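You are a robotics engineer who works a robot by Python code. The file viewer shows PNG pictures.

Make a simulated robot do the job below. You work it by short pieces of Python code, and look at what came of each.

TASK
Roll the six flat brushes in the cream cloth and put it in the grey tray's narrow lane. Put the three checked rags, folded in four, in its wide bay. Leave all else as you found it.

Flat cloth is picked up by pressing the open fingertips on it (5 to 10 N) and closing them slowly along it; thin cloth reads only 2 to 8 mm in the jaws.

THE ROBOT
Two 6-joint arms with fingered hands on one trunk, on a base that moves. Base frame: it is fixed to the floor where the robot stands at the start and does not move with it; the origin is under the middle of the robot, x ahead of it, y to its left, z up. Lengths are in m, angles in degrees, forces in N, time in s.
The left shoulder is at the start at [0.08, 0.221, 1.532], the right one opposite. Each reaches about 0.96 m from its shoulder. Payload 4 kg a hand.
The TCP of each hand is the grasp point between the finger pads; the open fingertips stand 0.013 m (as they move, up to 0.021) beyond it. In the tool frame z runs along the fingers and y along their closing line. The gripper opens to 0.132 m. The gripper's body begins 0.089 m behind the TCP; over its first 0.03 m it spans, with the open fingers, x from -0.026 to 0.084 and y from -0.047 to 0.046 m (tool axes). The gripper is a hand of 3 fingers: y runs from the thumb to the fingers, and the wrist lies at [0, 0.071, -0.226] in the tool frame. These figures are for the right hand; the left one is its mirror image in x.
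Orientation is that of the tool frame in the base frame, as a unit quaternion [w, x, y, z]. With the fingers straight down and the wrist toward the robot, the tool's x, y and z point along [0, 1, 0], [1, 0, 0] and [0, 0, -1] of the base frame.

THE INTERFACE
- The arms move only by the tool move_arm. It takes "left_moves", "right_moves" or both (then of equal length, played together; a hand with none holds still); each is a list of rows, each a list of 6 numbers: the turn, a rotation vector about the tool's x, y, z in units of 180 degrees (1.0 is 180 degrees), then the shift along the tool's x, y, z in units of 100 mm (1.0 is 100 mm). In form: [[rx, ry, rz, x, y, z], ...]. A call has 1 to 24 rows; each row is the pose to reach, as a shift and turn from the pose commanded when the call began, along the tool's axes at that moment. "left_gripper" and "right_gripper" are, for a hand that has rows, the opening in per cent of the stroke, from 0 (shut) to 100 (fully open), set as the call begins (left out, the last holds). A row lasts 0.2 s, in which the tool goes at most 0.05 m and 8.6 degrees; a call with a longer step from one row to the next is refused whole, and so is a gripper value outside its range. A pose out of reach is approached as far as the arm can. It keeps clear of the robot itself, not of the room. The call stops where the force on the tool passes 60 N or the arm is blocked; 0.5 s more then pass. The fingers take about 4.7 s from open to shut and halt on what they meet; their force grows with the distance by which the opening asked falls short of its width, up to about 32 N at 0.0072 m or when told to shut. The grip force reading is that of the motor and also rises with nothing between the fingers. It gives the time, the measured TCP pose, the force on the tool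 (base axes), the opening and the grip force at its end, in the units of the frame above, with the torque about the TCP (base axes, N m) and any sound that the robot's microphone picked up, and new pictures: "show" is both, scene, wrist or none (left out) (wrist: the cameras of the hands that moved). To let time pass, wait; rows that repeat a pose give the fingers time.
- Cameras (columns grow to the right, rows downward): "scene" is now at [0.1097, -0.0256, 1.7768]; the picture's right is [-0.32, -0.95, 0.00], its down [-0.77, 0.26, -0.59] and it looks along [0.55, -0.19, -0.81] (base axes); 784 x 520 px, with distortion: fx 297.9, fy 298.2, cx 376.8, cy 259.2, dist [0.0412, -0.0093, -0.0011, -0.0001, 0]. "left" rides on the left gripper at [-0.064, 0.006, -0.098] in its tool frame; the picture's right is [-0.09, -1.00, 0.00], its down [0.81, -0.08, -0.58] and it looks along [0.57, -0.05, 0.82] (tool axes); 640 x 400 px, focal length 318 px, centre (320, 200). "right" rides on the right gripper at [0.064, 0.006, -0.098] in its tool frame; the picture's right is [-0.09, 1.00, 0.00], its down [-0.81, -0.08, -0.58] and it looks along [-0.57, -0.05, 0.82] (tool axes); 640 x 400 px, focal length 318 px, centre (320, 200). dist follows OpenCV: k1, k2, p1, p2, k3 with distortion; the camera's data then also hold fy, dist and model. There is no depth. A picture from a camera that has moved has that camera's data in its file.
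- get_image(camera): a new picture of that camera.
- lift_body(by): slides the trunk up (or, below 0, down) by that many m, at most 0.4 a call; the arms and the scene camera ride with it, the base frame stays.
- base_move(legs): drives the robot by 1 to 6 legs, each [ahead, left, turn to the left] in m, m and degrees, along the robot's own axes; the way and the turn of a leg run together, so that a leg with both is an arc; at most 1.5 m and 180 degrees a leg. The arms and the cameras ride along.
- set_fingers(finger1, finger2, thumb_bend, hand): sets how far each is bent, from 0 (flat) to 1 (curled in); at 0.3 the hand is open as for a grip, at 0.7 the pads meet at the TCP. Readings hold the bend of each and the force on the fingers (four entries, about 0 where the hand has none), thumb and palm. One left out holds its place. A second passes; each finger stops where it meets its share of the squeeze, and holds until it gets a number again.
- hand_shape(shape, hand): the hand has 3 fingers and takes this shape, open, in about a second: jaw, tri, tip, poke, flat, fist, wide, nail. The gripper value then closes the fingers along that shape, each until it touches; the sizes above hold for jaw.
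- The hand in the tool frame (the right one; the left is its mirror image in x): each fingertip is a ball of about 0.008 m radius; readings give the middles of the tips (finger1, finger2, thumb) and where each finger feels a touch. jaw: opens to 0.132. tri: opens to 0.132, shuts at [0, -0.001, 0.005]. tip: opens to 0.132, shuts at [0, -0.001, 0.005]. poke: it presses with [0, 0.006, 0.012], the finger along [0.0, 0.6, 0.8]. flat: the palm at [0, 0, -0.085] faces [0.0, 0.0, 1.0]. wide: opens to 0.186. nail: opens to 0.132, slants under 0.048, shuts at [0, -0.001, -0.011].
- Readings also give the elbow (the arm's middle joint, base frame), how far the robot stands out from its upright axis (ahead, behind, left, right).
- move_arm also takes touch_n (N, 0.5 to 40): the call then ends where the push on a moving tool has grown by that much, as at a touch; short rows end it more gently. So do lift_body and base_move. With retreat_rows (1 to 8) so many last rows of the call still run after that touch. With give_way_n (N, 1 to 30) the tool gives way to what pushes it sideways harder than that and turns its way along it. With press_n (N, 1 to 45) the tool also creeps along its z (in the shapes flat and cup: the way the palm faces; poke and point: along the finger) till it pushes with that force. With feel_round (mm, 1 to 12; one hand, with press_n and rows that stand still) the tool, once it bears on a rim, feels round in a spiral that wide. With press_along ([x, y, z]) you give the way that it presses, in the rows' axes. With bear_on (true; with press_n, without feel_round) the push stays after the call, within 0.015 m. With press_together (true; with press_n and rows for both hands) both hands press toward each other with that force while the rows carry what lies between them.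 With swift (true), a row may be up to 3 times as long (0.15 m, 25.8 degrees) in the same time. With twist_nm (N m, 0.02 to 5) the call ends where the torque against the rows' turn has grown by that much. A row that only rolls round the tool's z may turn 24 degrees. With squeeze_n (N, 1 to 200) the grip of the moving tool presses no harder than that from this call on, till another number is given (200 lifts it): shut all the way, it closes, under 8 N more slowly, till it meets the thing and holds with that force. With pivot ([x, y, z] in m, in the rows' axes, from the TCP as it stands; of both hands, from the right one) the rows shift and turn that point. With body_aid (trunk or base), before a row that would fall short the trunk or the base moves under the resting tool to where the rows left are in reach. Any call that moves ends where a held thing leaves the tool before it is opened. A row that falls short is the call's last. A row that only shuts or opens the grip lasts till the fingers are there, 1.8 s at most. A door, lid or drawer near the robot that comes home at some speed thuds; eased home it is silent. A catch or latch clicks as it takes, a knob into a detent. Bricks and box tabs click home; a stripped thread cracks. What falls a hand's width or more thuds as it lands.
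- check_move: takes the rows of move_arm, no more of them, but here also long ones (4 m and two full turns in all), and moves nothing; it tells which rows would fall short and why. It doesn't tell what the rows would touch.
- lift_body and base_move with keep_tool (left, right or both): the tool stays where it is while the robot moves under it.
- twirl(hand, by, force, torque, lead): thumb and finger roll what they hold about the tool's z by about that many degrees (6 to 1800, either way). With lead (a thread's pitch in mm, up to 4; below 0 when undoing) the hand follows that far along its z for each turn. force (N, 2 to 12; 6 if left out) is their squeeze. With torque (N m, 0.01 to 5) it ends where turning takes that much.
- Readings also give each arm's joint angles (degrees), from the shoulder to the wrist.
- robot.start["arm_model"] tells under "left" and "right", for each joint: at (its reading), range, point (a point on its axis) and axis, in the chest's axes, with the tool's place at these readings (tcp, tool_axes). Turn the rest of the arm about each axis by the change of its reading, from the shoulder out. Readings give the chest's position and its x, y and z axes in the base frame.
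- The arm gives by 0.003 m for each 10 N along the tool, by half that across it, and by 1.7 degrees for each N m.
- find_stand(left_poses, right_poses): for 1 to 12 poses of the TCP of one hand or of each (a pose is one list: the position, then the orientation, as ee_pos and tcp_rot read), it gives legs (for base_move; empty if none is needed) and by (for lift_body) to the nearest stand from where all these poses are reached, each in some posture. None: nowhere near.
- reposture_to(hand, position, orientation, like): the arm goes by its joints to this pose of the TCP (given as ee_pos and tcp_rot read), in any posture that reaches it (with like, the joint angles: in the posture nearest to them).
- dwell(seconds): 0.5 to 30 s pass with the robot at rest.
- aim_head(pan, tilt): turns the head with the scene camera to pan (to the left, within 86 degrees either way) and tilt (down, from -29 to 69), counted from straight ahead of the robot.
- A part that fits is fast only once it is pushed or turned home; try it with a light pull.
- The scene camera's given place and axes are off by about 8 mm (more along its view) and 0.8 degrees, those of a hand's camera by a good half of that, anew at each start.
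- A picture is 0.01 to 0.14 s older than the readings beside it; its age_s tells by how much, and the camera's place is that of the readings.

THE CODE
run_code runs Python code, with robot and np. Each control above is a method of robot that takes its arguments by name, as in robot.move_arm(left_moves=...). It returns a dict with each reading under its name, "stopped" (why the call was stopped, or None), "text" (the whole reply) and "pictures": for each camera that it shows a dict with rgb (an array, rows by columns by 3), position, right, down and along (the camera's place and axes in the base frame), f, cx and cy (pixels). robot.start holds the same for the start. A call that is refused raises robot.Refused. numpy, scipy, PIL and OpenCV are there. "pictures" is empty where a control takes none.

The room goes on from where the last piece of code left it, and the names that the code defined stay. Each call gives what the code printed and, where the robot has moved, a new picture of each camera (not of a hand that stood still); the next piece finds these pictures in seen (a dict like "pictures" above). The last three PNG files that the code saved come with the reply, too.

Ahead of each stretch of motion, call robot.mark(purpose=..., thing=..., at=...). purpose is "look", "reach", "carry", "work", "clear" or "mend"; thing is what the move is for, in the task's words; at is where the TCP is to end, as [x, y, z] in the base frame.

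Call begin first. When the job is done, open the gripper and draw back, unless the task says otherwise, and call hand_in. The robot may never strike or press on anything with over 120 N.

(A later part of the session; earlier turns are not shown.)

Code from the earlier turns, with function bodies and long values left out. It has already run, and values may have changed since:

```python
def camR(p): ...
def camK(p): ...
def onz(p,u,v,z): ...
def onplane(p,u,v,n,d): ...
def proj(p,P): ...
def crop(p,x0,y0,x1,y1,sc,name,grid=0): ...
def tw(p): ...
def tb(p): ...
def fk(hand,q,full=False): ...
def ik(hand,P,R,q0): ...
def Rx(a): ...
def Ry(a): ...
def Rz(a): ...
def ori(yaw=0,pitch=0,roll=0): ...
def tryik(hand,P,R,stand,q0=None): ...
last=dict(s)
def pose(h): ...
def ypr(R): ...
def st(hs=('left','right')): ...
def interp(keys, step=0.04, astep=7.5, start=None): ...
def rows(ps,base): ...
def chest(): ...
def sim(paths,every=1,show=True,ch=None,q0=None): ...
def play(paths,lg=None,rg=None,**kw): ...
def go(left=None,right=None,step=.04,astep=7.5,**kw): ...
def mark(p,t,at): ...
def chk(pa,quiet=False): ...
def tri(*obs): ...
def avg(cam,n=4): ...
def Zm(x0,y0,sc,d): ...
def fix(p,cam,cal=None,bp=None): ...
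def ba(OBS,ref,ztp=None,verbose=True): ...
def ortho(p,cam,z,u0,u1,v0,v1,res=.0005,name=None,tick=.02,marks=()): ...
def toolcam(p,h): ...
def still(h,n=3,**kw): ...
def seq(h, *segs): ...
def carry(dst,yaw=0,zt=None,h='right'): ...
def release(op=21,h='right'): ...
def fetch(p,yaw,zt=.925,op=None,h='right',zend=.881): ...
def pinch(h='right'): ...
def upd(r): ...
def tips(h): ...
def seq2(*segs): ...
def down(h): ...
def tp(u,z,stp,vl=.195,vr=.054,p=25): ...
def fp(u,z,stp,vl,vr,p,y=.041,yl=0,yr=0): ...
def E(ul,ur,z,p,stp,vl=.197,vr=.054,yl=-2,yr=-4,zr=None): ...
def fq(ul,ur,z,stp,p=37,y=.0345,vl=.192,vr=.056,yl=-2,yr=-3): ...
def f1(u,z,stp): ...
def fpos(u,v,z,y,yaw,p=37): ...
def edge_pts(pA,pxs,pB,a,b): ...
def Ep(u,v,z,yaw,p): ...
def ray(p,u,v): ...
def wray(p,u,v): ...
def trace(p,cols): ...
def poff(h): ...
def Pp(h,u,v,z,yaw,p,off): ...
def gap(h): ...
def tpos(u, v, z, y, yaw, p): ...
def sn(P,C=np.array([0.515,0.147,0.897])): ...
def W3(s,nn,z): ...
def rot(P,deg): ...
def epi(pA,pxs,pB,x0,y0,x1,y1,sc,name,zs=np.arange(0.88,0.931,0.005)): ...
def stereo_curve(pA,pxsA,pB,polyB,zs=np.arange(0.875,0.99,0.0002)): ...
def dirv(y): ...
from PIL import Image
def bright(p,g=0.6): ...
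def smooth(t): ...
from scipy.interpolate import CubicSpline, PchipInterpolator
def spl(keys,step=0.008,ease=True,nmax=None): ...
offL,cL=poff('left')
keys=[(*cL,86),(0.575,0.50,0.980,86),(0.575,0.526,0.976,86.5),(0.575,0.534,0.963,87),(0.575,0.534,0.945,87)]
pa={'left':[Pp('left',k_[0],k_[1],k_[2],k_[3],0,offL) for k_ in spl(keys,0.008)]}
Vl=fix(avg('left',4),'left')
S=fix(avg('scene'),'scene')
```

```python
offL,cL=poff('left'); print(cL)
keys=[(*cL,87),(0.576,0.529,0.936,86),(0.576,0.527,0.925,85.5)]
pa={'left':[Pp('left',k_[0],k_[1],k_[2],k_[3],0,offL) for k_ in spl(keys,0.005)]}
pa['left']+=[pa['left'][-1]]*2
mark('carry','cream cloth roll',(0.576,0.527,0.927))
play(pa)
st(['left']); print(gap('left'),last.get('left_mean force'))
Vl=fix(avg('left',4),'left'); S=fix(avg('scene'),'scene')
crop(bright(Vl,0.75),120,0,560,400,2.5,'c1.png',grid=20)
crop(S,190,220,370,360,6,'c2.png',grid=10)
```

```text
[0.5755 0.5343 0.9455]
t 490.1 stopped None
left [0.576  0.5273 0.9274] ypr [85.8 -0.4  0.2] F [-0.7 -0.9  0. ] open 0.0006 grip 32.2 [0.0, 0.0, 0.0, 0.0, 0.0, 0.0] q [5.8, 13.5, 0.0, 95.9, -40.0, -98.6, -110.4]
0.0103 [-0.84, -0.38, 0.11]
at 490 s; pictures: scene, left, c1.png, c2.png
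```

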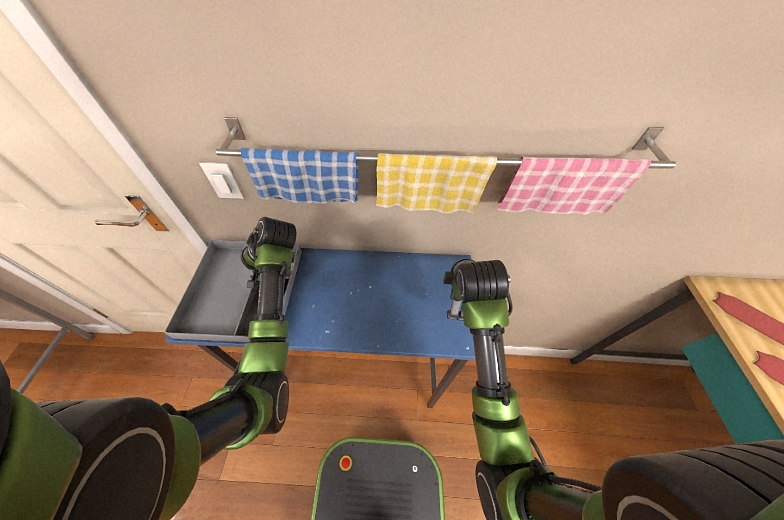

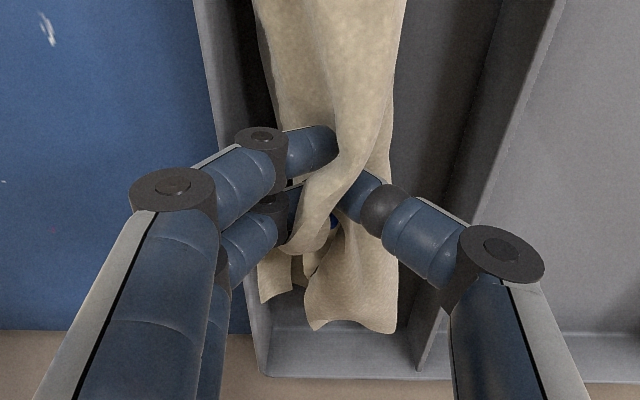

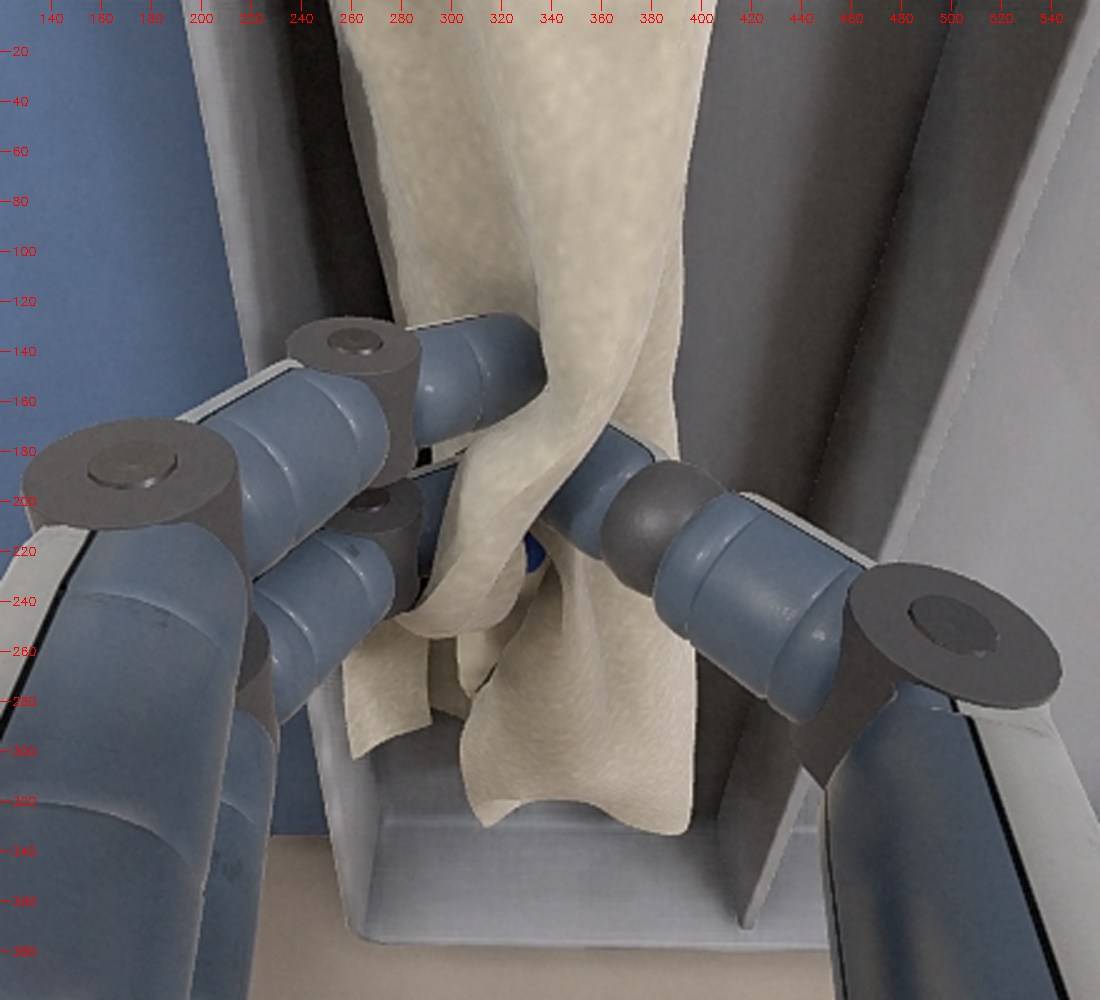

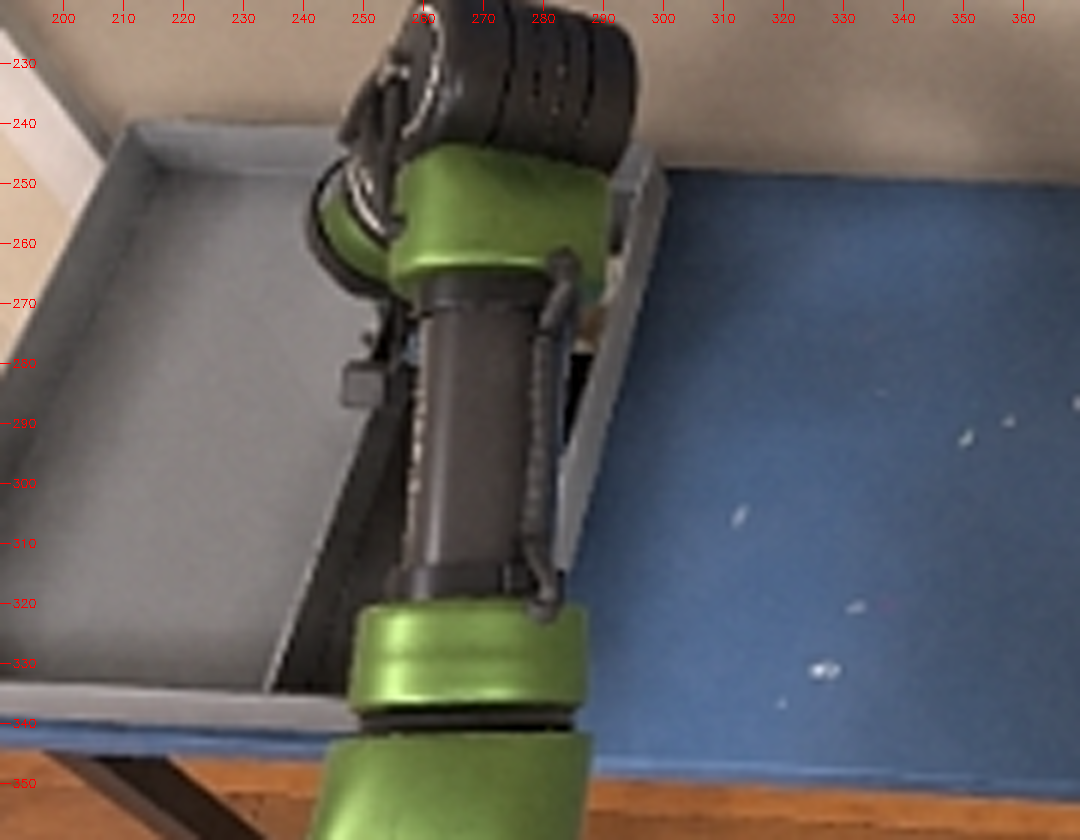

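```python
offL,cL=poff('left'); print(cL)
mark('clear','cream cloth roll',(0.585,0.565,0.985))
pa=seq('left',(*Pp('left',0.577,0.536,0.925,87,0,offL),0.004))
play(pa)
pa={'left':[Pp('left',0.577,0.536+0.002*i,0.925+0.0005*i,87,0,offL) for i in range(1,5)]}
play(pa,lg=17)
keys=[(0.577,0.544,0.927,87,0),(0.577,0.560,0.930,88,0),(0.577,0.574,0.938,89,0),(0.578,0.578,0.96,90,0),(0.58,0.565,0.99,90,4)]
pa={'left':[Pp('left',*k_,offL) for k_ in spl(keys,0.009)]}
if chk(pa,True): play(pa)
st(['left']); print(gap('left'))
Vl=fix(avg('left',4),'left'); S=fix(avg('scene'),'scene')
crop(bright(Vl,0.75),120,0,560,400,2.5,'c1.png',grid=20)
crop(S,190,220,370,360,6,'c2.png',grid=10)
```

```text
[0.5759 0.5266 0.925 ]
t 495.5 stopped None
left [0.5802 0.5657 0.9921] ypr [90.1  3.9  0.1] F [-0.1 -0.4 -0.3] open 0.0224 grip 0.0 [0.0, 0.0, 0.0, 0.0, 0.1, 0.0] q [10.6, 16.3, 0.0, 103.3, -39.8, -103.1, -114.4]
0.0397
at 495 s; pictures: scene, left, c1.png, c2.png
```

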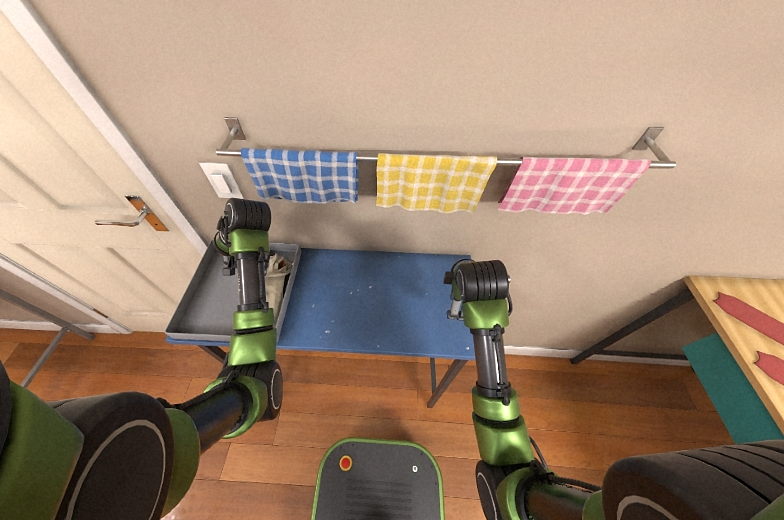

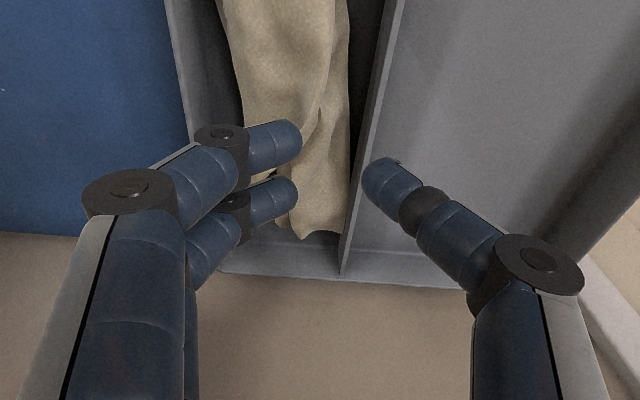

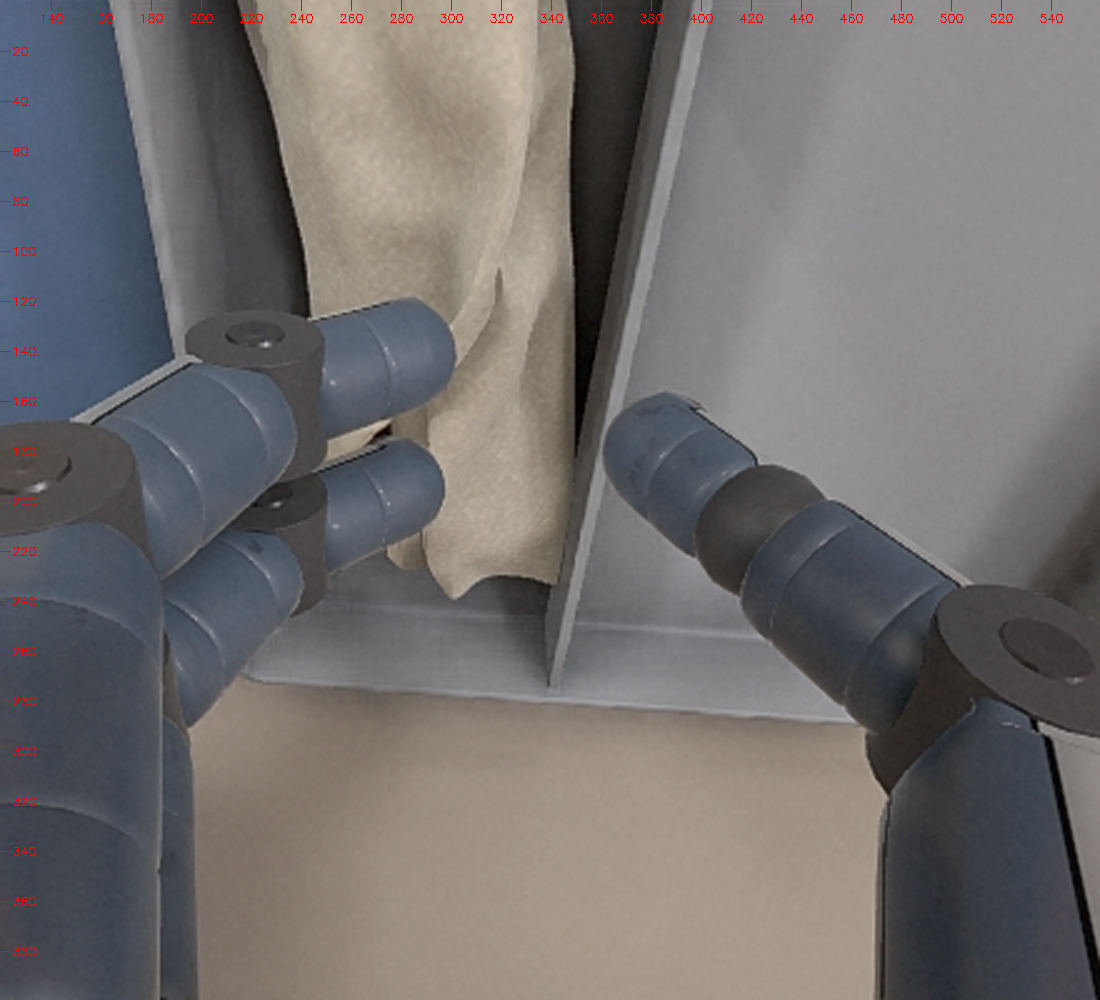

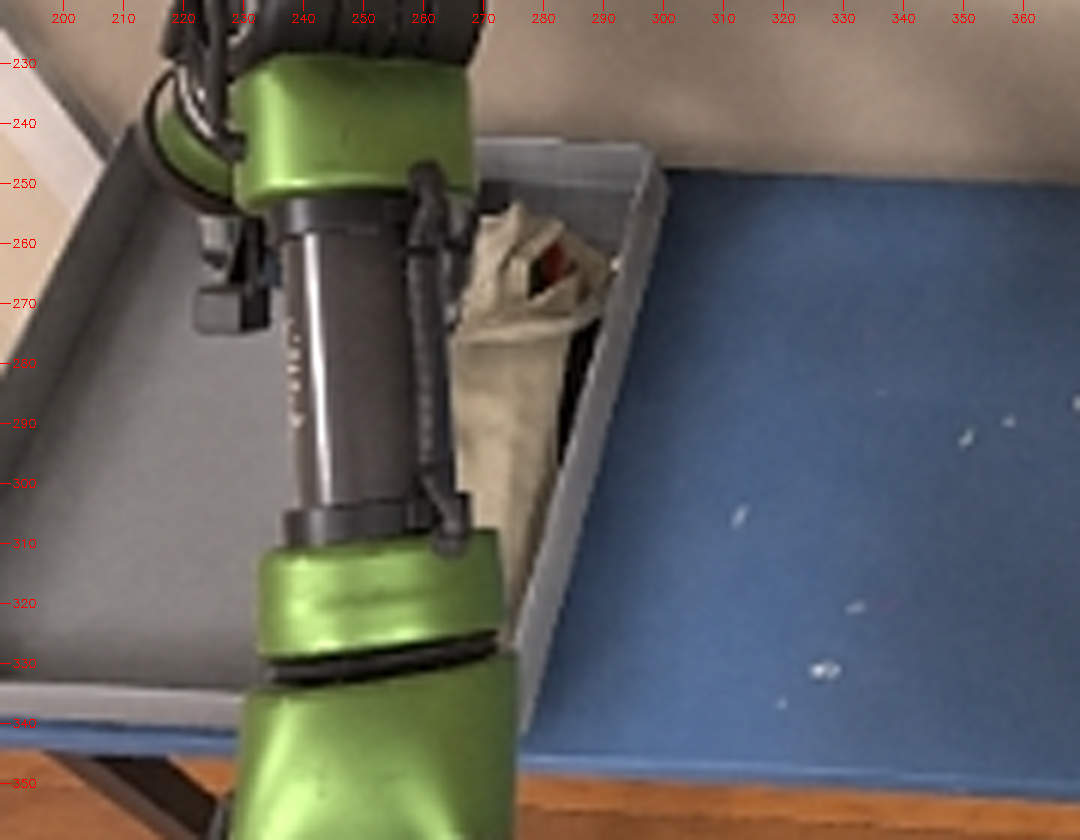

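```python
Vl55,S55=Vl,S
mark('mend','cream cloth',(0.645,0.51,0.975))
keys=[(0.580,0.565,0.99,90,4),(0.605,0.535,0.985,90,12),(0.635,0.512,0.972,90,20)]
pa={'left':[Ep(*k_) for k_ in spl(keys,0.013)]}
if chk(pa,True): play(pa,lg=34)
st(['left']); print(tips('left'))
Vl=fix(avg('left',6),'left'); S=fix(avg('scene'),'scene')
crop(bright(Vl,0.75),200,0,560,300,3.3,'c1.png',grid=20)
crop(bright(S55,0.8),255,240,305,295,16,'c2.png',grid=5)
```

```text
t 497.5 stopped None
left [0.6328 0.512  0.9769] ypr [90.2 19.8  0.2] F [ 0.  -0.3 -0.2] open 0.0442 grip 0.1 [0.0, 0.0, 0.1, 0.0, 0.0, 0.0] q [4.0, 12.6, 0.0, 103.5, -38.7, -92.4, -96.7]
[[0.6244 0.4818 0.9667]
 [0.646  0.4811 0.9766]
 [0.6336 0.5427 0.9737]]
at 497 s; pictures: scene, left, c1.png, c2.png
```

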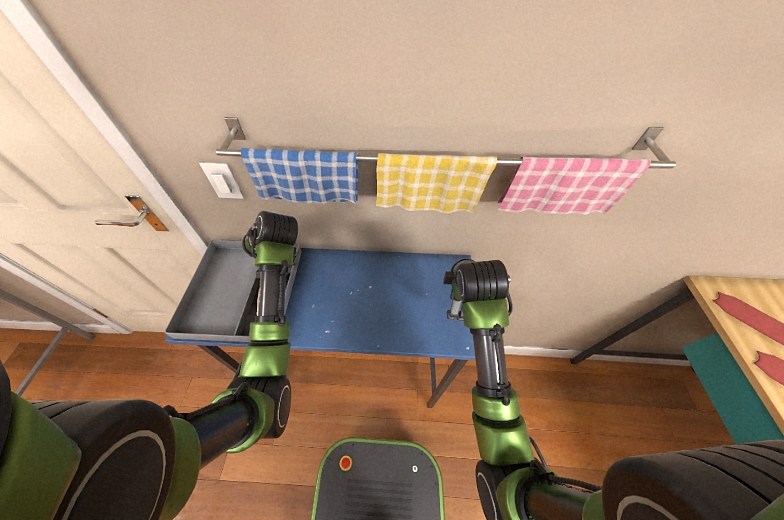

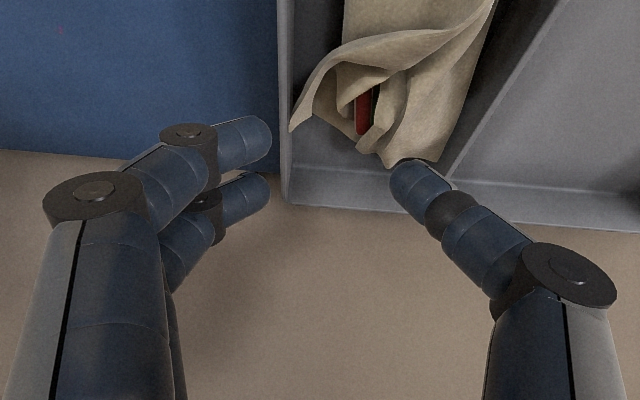

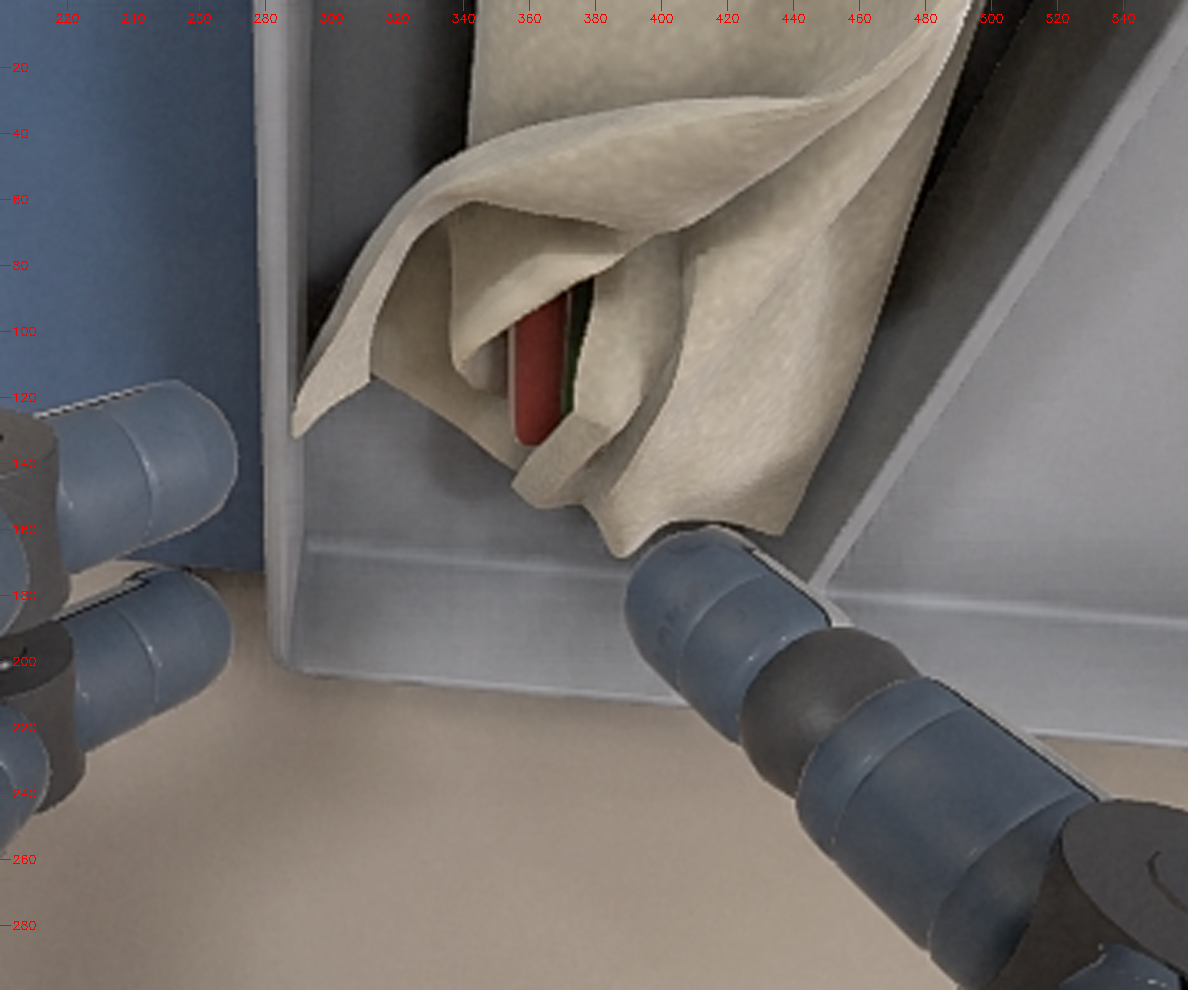

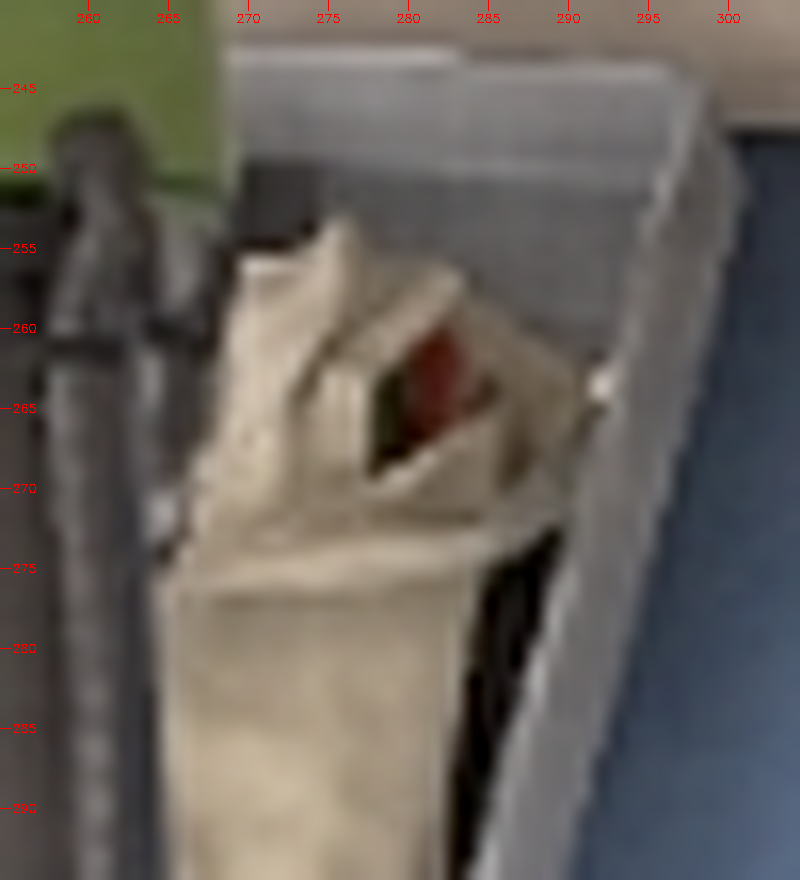

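```python
Vl56=Vl
for nm,o in dict(A=[(Vl,290,131),(S55,292,263.2)],E=[(Vl,338,110),(S55,286,264.7)],F=[(Vl,389,168),(S55,276,253),(Vl55,303,239)],G=[(Vl,355,147),(S55,283,256),(Vl55,276,224)],H=[(Vl,362,134),(S55,282,260)],I=[(Vl,380,83),(S55,277.5,269.3)],J=[(Vl,436,161),(S55,269.7,255.6),(Vl55,343,233)],K=[(Vl,343,45),(S55,284.5,275)]).items():
    print(nm,tri(*o))
epi(Vl,[(290,131),(312,112),(320,75),(345,60),(400,70),(400,32),(450,30),(340,50)],bright(S55,0.8),258,248,300,285,22,'c2.png',zs=np.arange(0.89,0.941,0.01))
crop(bright(Vl,0.7),275,10,425,160,7,'c1.png',grid=10)
```

```text
A (array([0.6614, 0.4913, 0.9223]), [5.9, 1.0])
E (array([0.672 , 0.5194, 0.8919]), [0.5, 0.1])
F (array([0.7081, 0.5593, 0.9037]), [2.2, 0.4, 0.5])
G (array([0.7025, 0.5356, 0.8943]), [1.9, 0.3, 0.6])
H (array([0.6919, 0.5384, 0.8892]), [1.1, 0.2])
I (array([0.6495, 0.5402, 0.8948]), [1.8, 0.3])
J (array([0.7097, 0.5918, 0.8891]), [8.5, 2.7, 2.9])
K (array([0.6345, 0.5165, 0.887 ]), [2.1, 0.3])
at 497 s; pictures: c2.png, c1.png
```

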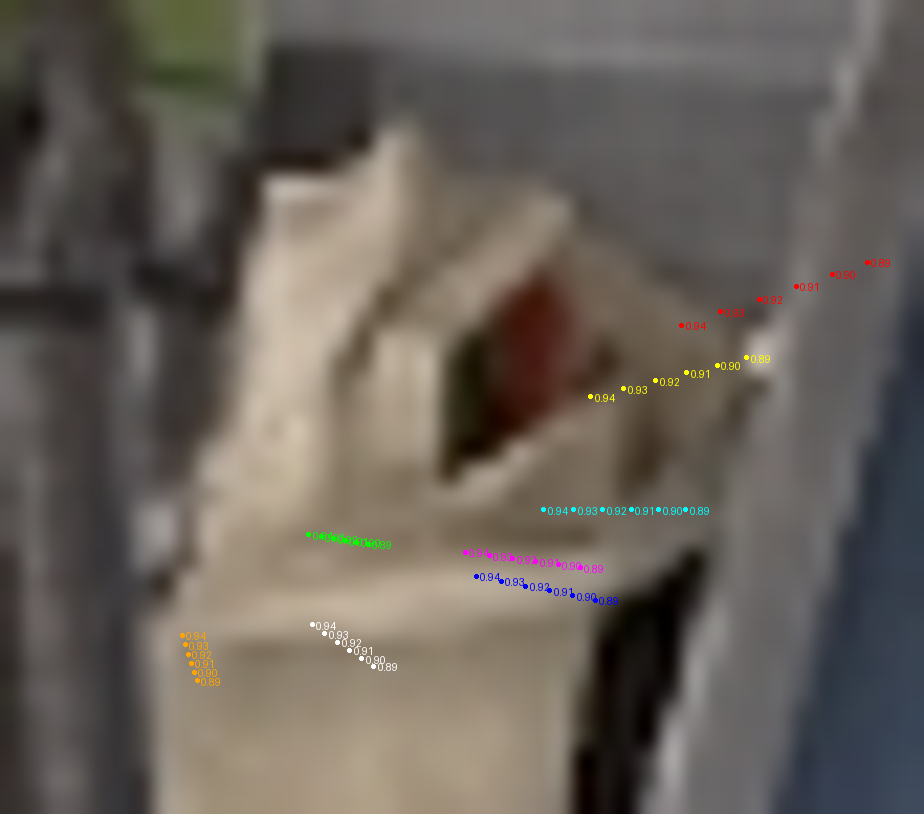

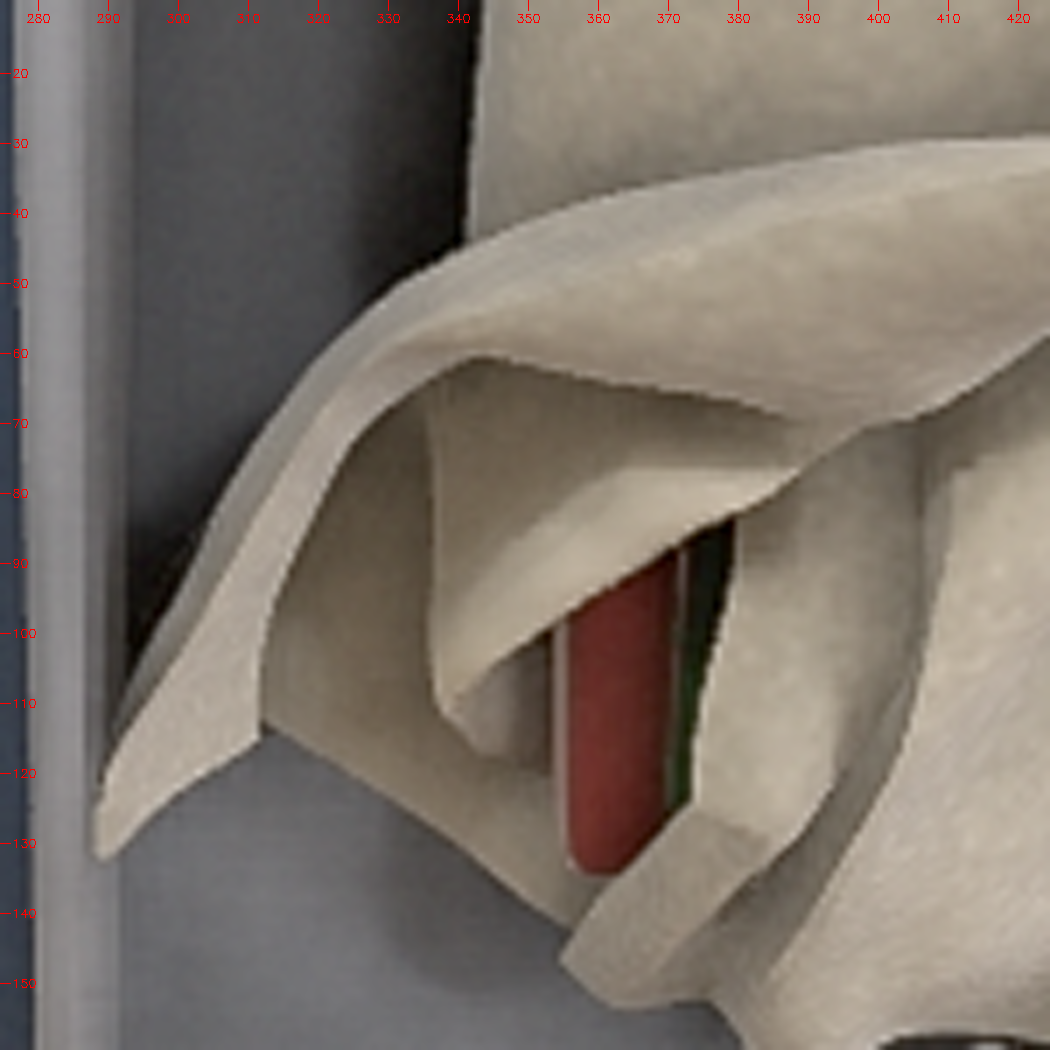

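```python
mark('mend','cream cloth',(0.636,0.513,0.915))
P0,_=pose('left')
ks=[]
for i in range(1,11):
    s=0.5*i/10+0.5*smooth(i/10)
    ks.append((0.635+0.001*s,0.512+0.002*s,0.972-0.019*s,90-62*s,20-18*s))
pa={'left':[Ep(*k_) for k_ in ks]}
if chk(pa,True): play(pa,lg=28)
st(['left']); print(tips('left'))
Vl=fix(avg('left',6),'left'); S=fix(avg('scene'),'scene')
crop(bright(Vl,0.7),200,20,460,260,4.5,'c1.png',grid=20)
```

```text
t 500.0 stopped None
left [0.6359 0.5141 0.958 ] ypr [27.6  2.1 -0.2] F [ 0.  -0.7  0.2] open 0.0362 grip 0.1 [0.0, 0.0, 0.1, 0.0, 0.0, 0.0] q [9.1, 14.1, 0.0, 100.0, -11.7, -73.8, -162.0]
[[0.6072 0.5124 0.9513]
 [0.618  0.491  0.9521]
 [0.6595 0.5269 0.9548]]
at 500 s; pictures: scene, left, c1.png
```

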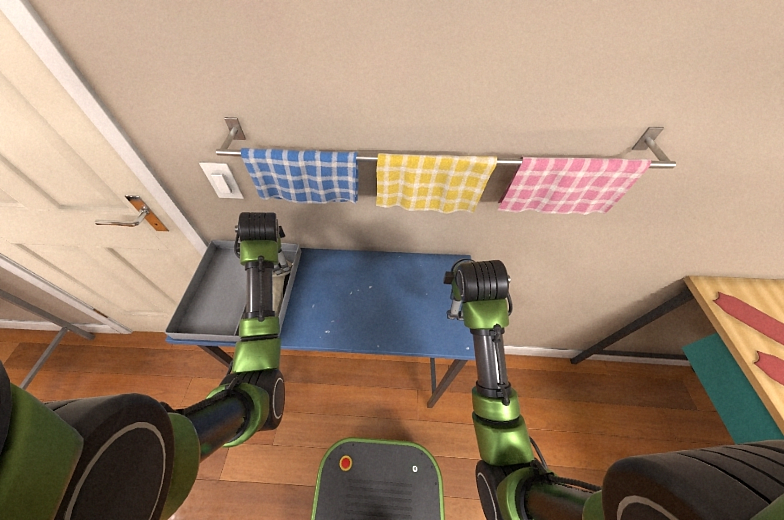

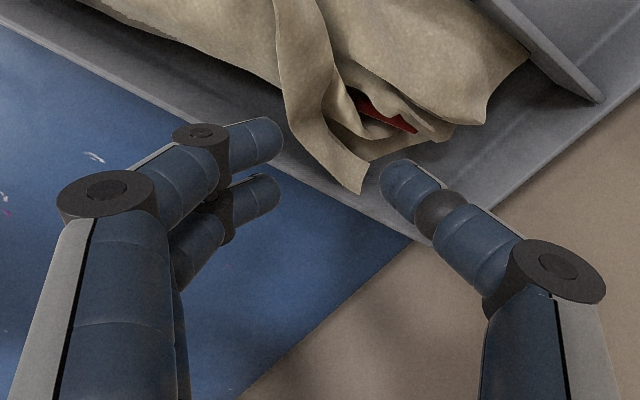

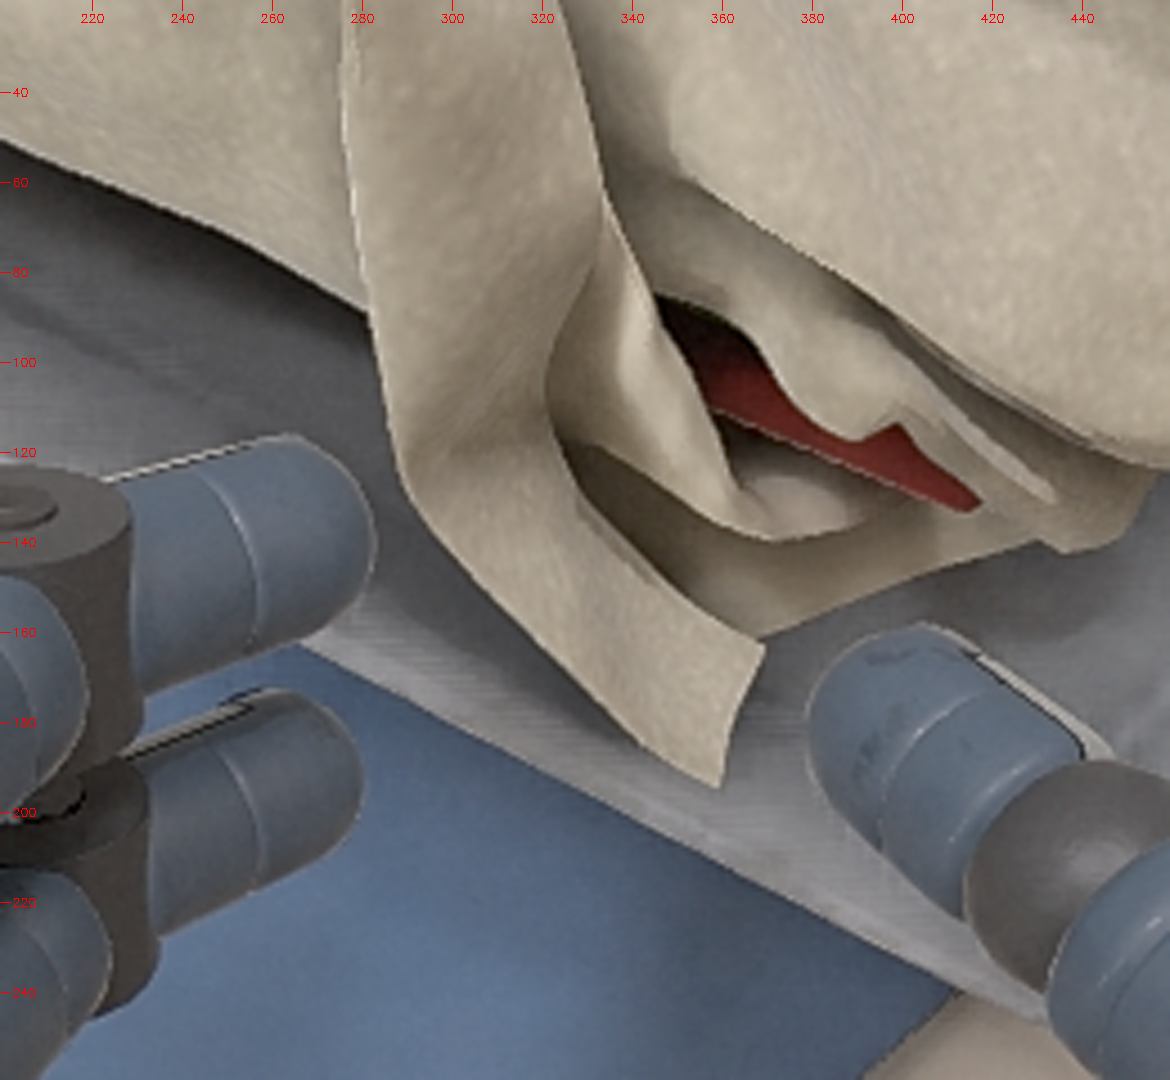

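```python
Vl57=Vl
print('corner',tri((Vl56,289,132),(Vl57,359,194)))
print('B',tri((Vl56,312,114),(Vl57,369,163)))
print('red end',tri((Vl56,361,134),(Vl57,415,132)))
print('F',tri((Vl56,389,168),(Vl57,484,124)))
zs=np.arange(0.88,0.95,0.0002)
edgeB=[(359,194),(340,183),(315,157),(295,136),(288,122),(282,90),(277,55),(275,30),(277,0)]
print('free edge'); 
r=stereo_curve(Vl56,[(293,111),(302,90),(310,72),(320,59),(333,48),(350,40),(375,34),(400,30)],Vl57,edgeB,zs); print(r)
foldB=[(369,163),(345,148),(328,129),(321,110),(323,95),(331,78),(333,62),(328,40),(322,15),(315,0)]
print('fold')
r=stereo_curve(Vl56,[(312,100),(316,87),(324,72),(335,63),(345,61),(365,64),(385,69),(405,69)],Vl57,foldB,zs); print(r)
print('rim',[np.round(tw(onz(Vl57,x,y,0.92))[:2],4).tolist() for x,y in [(268,163),(410,239),(272,157),(420,228)]])
Image.fromarray(bright(Vl57,0.7)['rgb'][:260,150:560]).resize((1230,780),Image.BICUBIC).save('c1.png')
```

```text
corner (array([0.6723, 0.491 , 0.9161]), [0.5, 0.5])
B (array([0.6727, 0.5031, 0.8987]), [1.2, 1.3])
red end (array([0.6763, 0.5337, 0.9082]), [1.6, 1.9])
F (array([0.6978, 0.5562, 0.9145]), [1.8, 2.5])
free edge
[(array([0.6547, 0.4933, 0.9184]), np.float64(0.07)), (array([0.6411, 0.4974, 0.9184]), np.float64(0.02)), (array([0.6307, 0.5007, 0.9186]), np.float64(0.03)), (array([0.6224, 0.5047, 0.9206]), np.float64(0.12)), (array([0.6165, 0.5098, 0.921 ]), np.float64(0.11)), (array([0.6114, 0.5162, 0.9226]), np.float64(0.08)), (array([0.6053, 0.5249, 0.9276]), np.float64(0.03)), (array([0.6002, 0.5328, 0.9328]), np.float64(0.13))]
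fold
[(array([0.6616, 0.5028, 0.8988]), np.float64(0.02)), (array([0.6518, 0.5043, 0.8998]), np.float64(0.05)), (array([0.6412, 0.5078, 0.9012]), np.float64(0.08)), (array([0.6347, 0.5127, 0.9024]), np.float64(0.02)), (array([0.6305, 0.5172, 0.9066]), np.float64(0.01)), (array([0.626 , 0.5259, 0.9146]), np.float64(0.09)), (array([0.6237, 0.5343, 0.9206]), np.float64(0.04)), (array([0.6191, 0.5414, 0.9264]), np.float64(0.04))]
rim [[0.6209, 0.4833], [0.7165, 0.483], [0.621, 0.4873], [0.7153, 0.4927]]
at 500 s; pictures: c1.png
```

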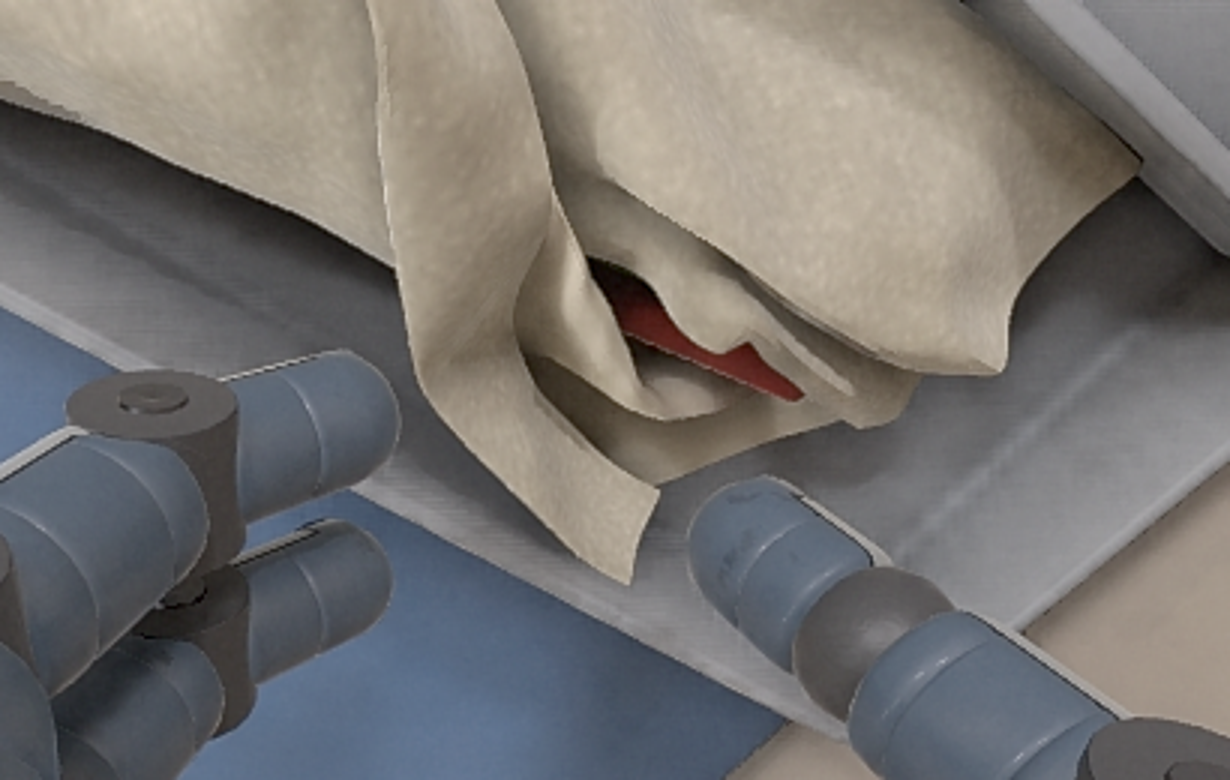

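```python
mark('mend','cream cloth',(0.622,0.516,0.919))
pa=seq('left',(*Ep(0.623,0.5165,0.94,14,0),0.01),(*Ep(0.622,0.5165,0.915,12,0),0.006))
if chk(pa,True): play(pa,lg=24,touch_n=5)
st(['left']); print(tips('left'),last['left_touch'])
Vl=fix(avg('left',6),'left')
crop(bright(Vl,0.7),200,40,460,280,4.5,'c1.png',grid=20)
```

```text
left hand would fall short: row 2, 3, 4, 5, 6, 7 (row 2: joint 6 at its end (1 is at the shoulder); short by 0.005 m and 4.0 degrees; no clear posture reaches the last pose from here; it does with the base 0.071 m ahead and 0.071 to the left; it does with the tool turned by [-15.0, 2.0, 0.0] degrees about the base axes; with body_aid the robot looks for a place from which the rows are in reach)
left fingertips at the last pose, as now bent (base frame): [[0.736, 0.292, 0.914], [0.732, 0.268, 0.915], [0.787, 0.273, 0.916]]
t 500.0 stopped None
left [0.6359 0.5141 0.958 ] ypr [27.6  2.1 -0.2] F [ 0.  -0.7  0.2] open 0.0362 grip 0.1 [0.0, 0.0, 0.1, 0.0, 0.0, 0.0] q [9.1, 14.1, 0.0, 100.0, -11.7, -73.8, -162.0]
[[0.6072 0.5124 0.9513]
 [0.618  0.491  0.9521]
 [0.6595 0.5269 0.9548]] None
at 500 s; pictures: scene, c1.png
```

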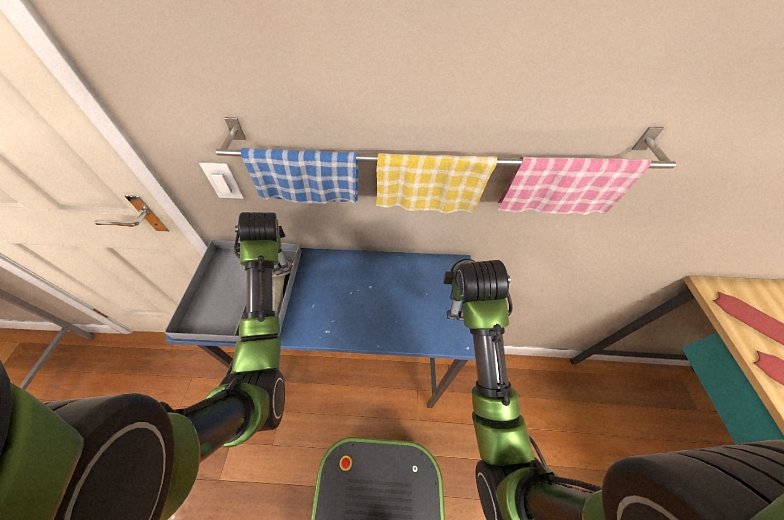

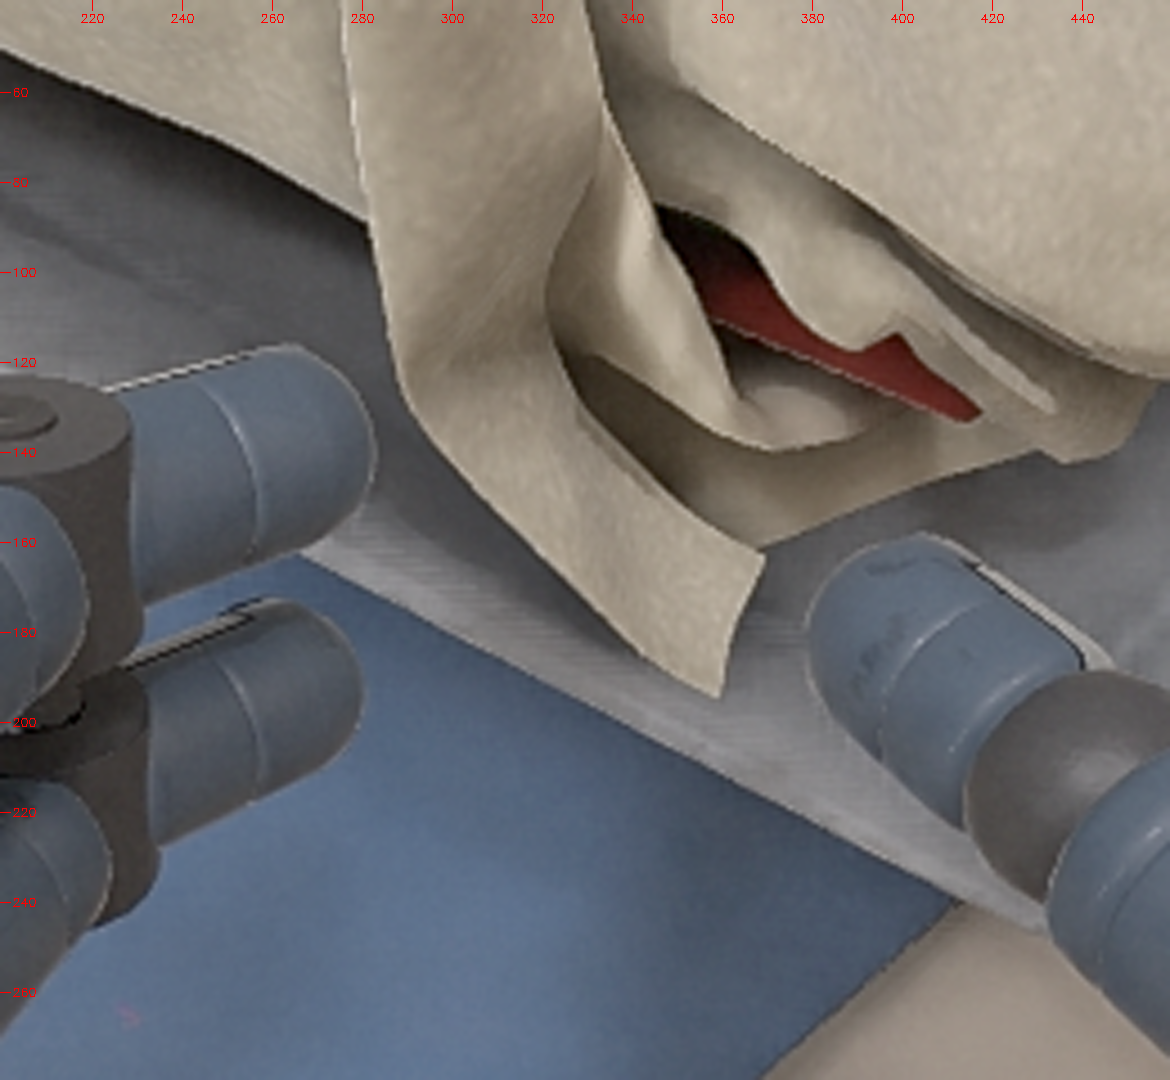

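```python
mark('mend','cream cloth',(0.620,0.520,0.921))
pa=seq('left',(*Ep(0.623,0.519,0.94,23,6),0.01),(*Ep(0.620,0.520,0.917,22,8),0.006))
if chk(pa,True): play(pa,lg=22,touch_n=5)
st(['left']); print(tips('left'),last['left_touch'])
Vl=fix(avg('left',6),'left')
crop(bright(Vl,0.7),200,40,460,280,4.5,'c1.png',grid=20)
```

```text
t 502.1 stopped None
left [0.6196 0.5197 0.9225] ypr [22.1  7.8  0. ] F [ 0.2 -0.5  1. ] open 0.0285 grip 0.1 [0.1, 0.7, 0.0, 0.0, 0.0, 0.0] q [11.4, 6.8, 0.0, 102.0, -6.4, -61.8, -167.8]
[[0.5957 0.5231 0.915 ]
 [0.6039 0.5005 0.9157]
 [0.6424 0.5282 0.9217]] [None, [0.0174, 0.0354, -0.0009], None]
at 502 s; pictures: scene, left, c1.png
```

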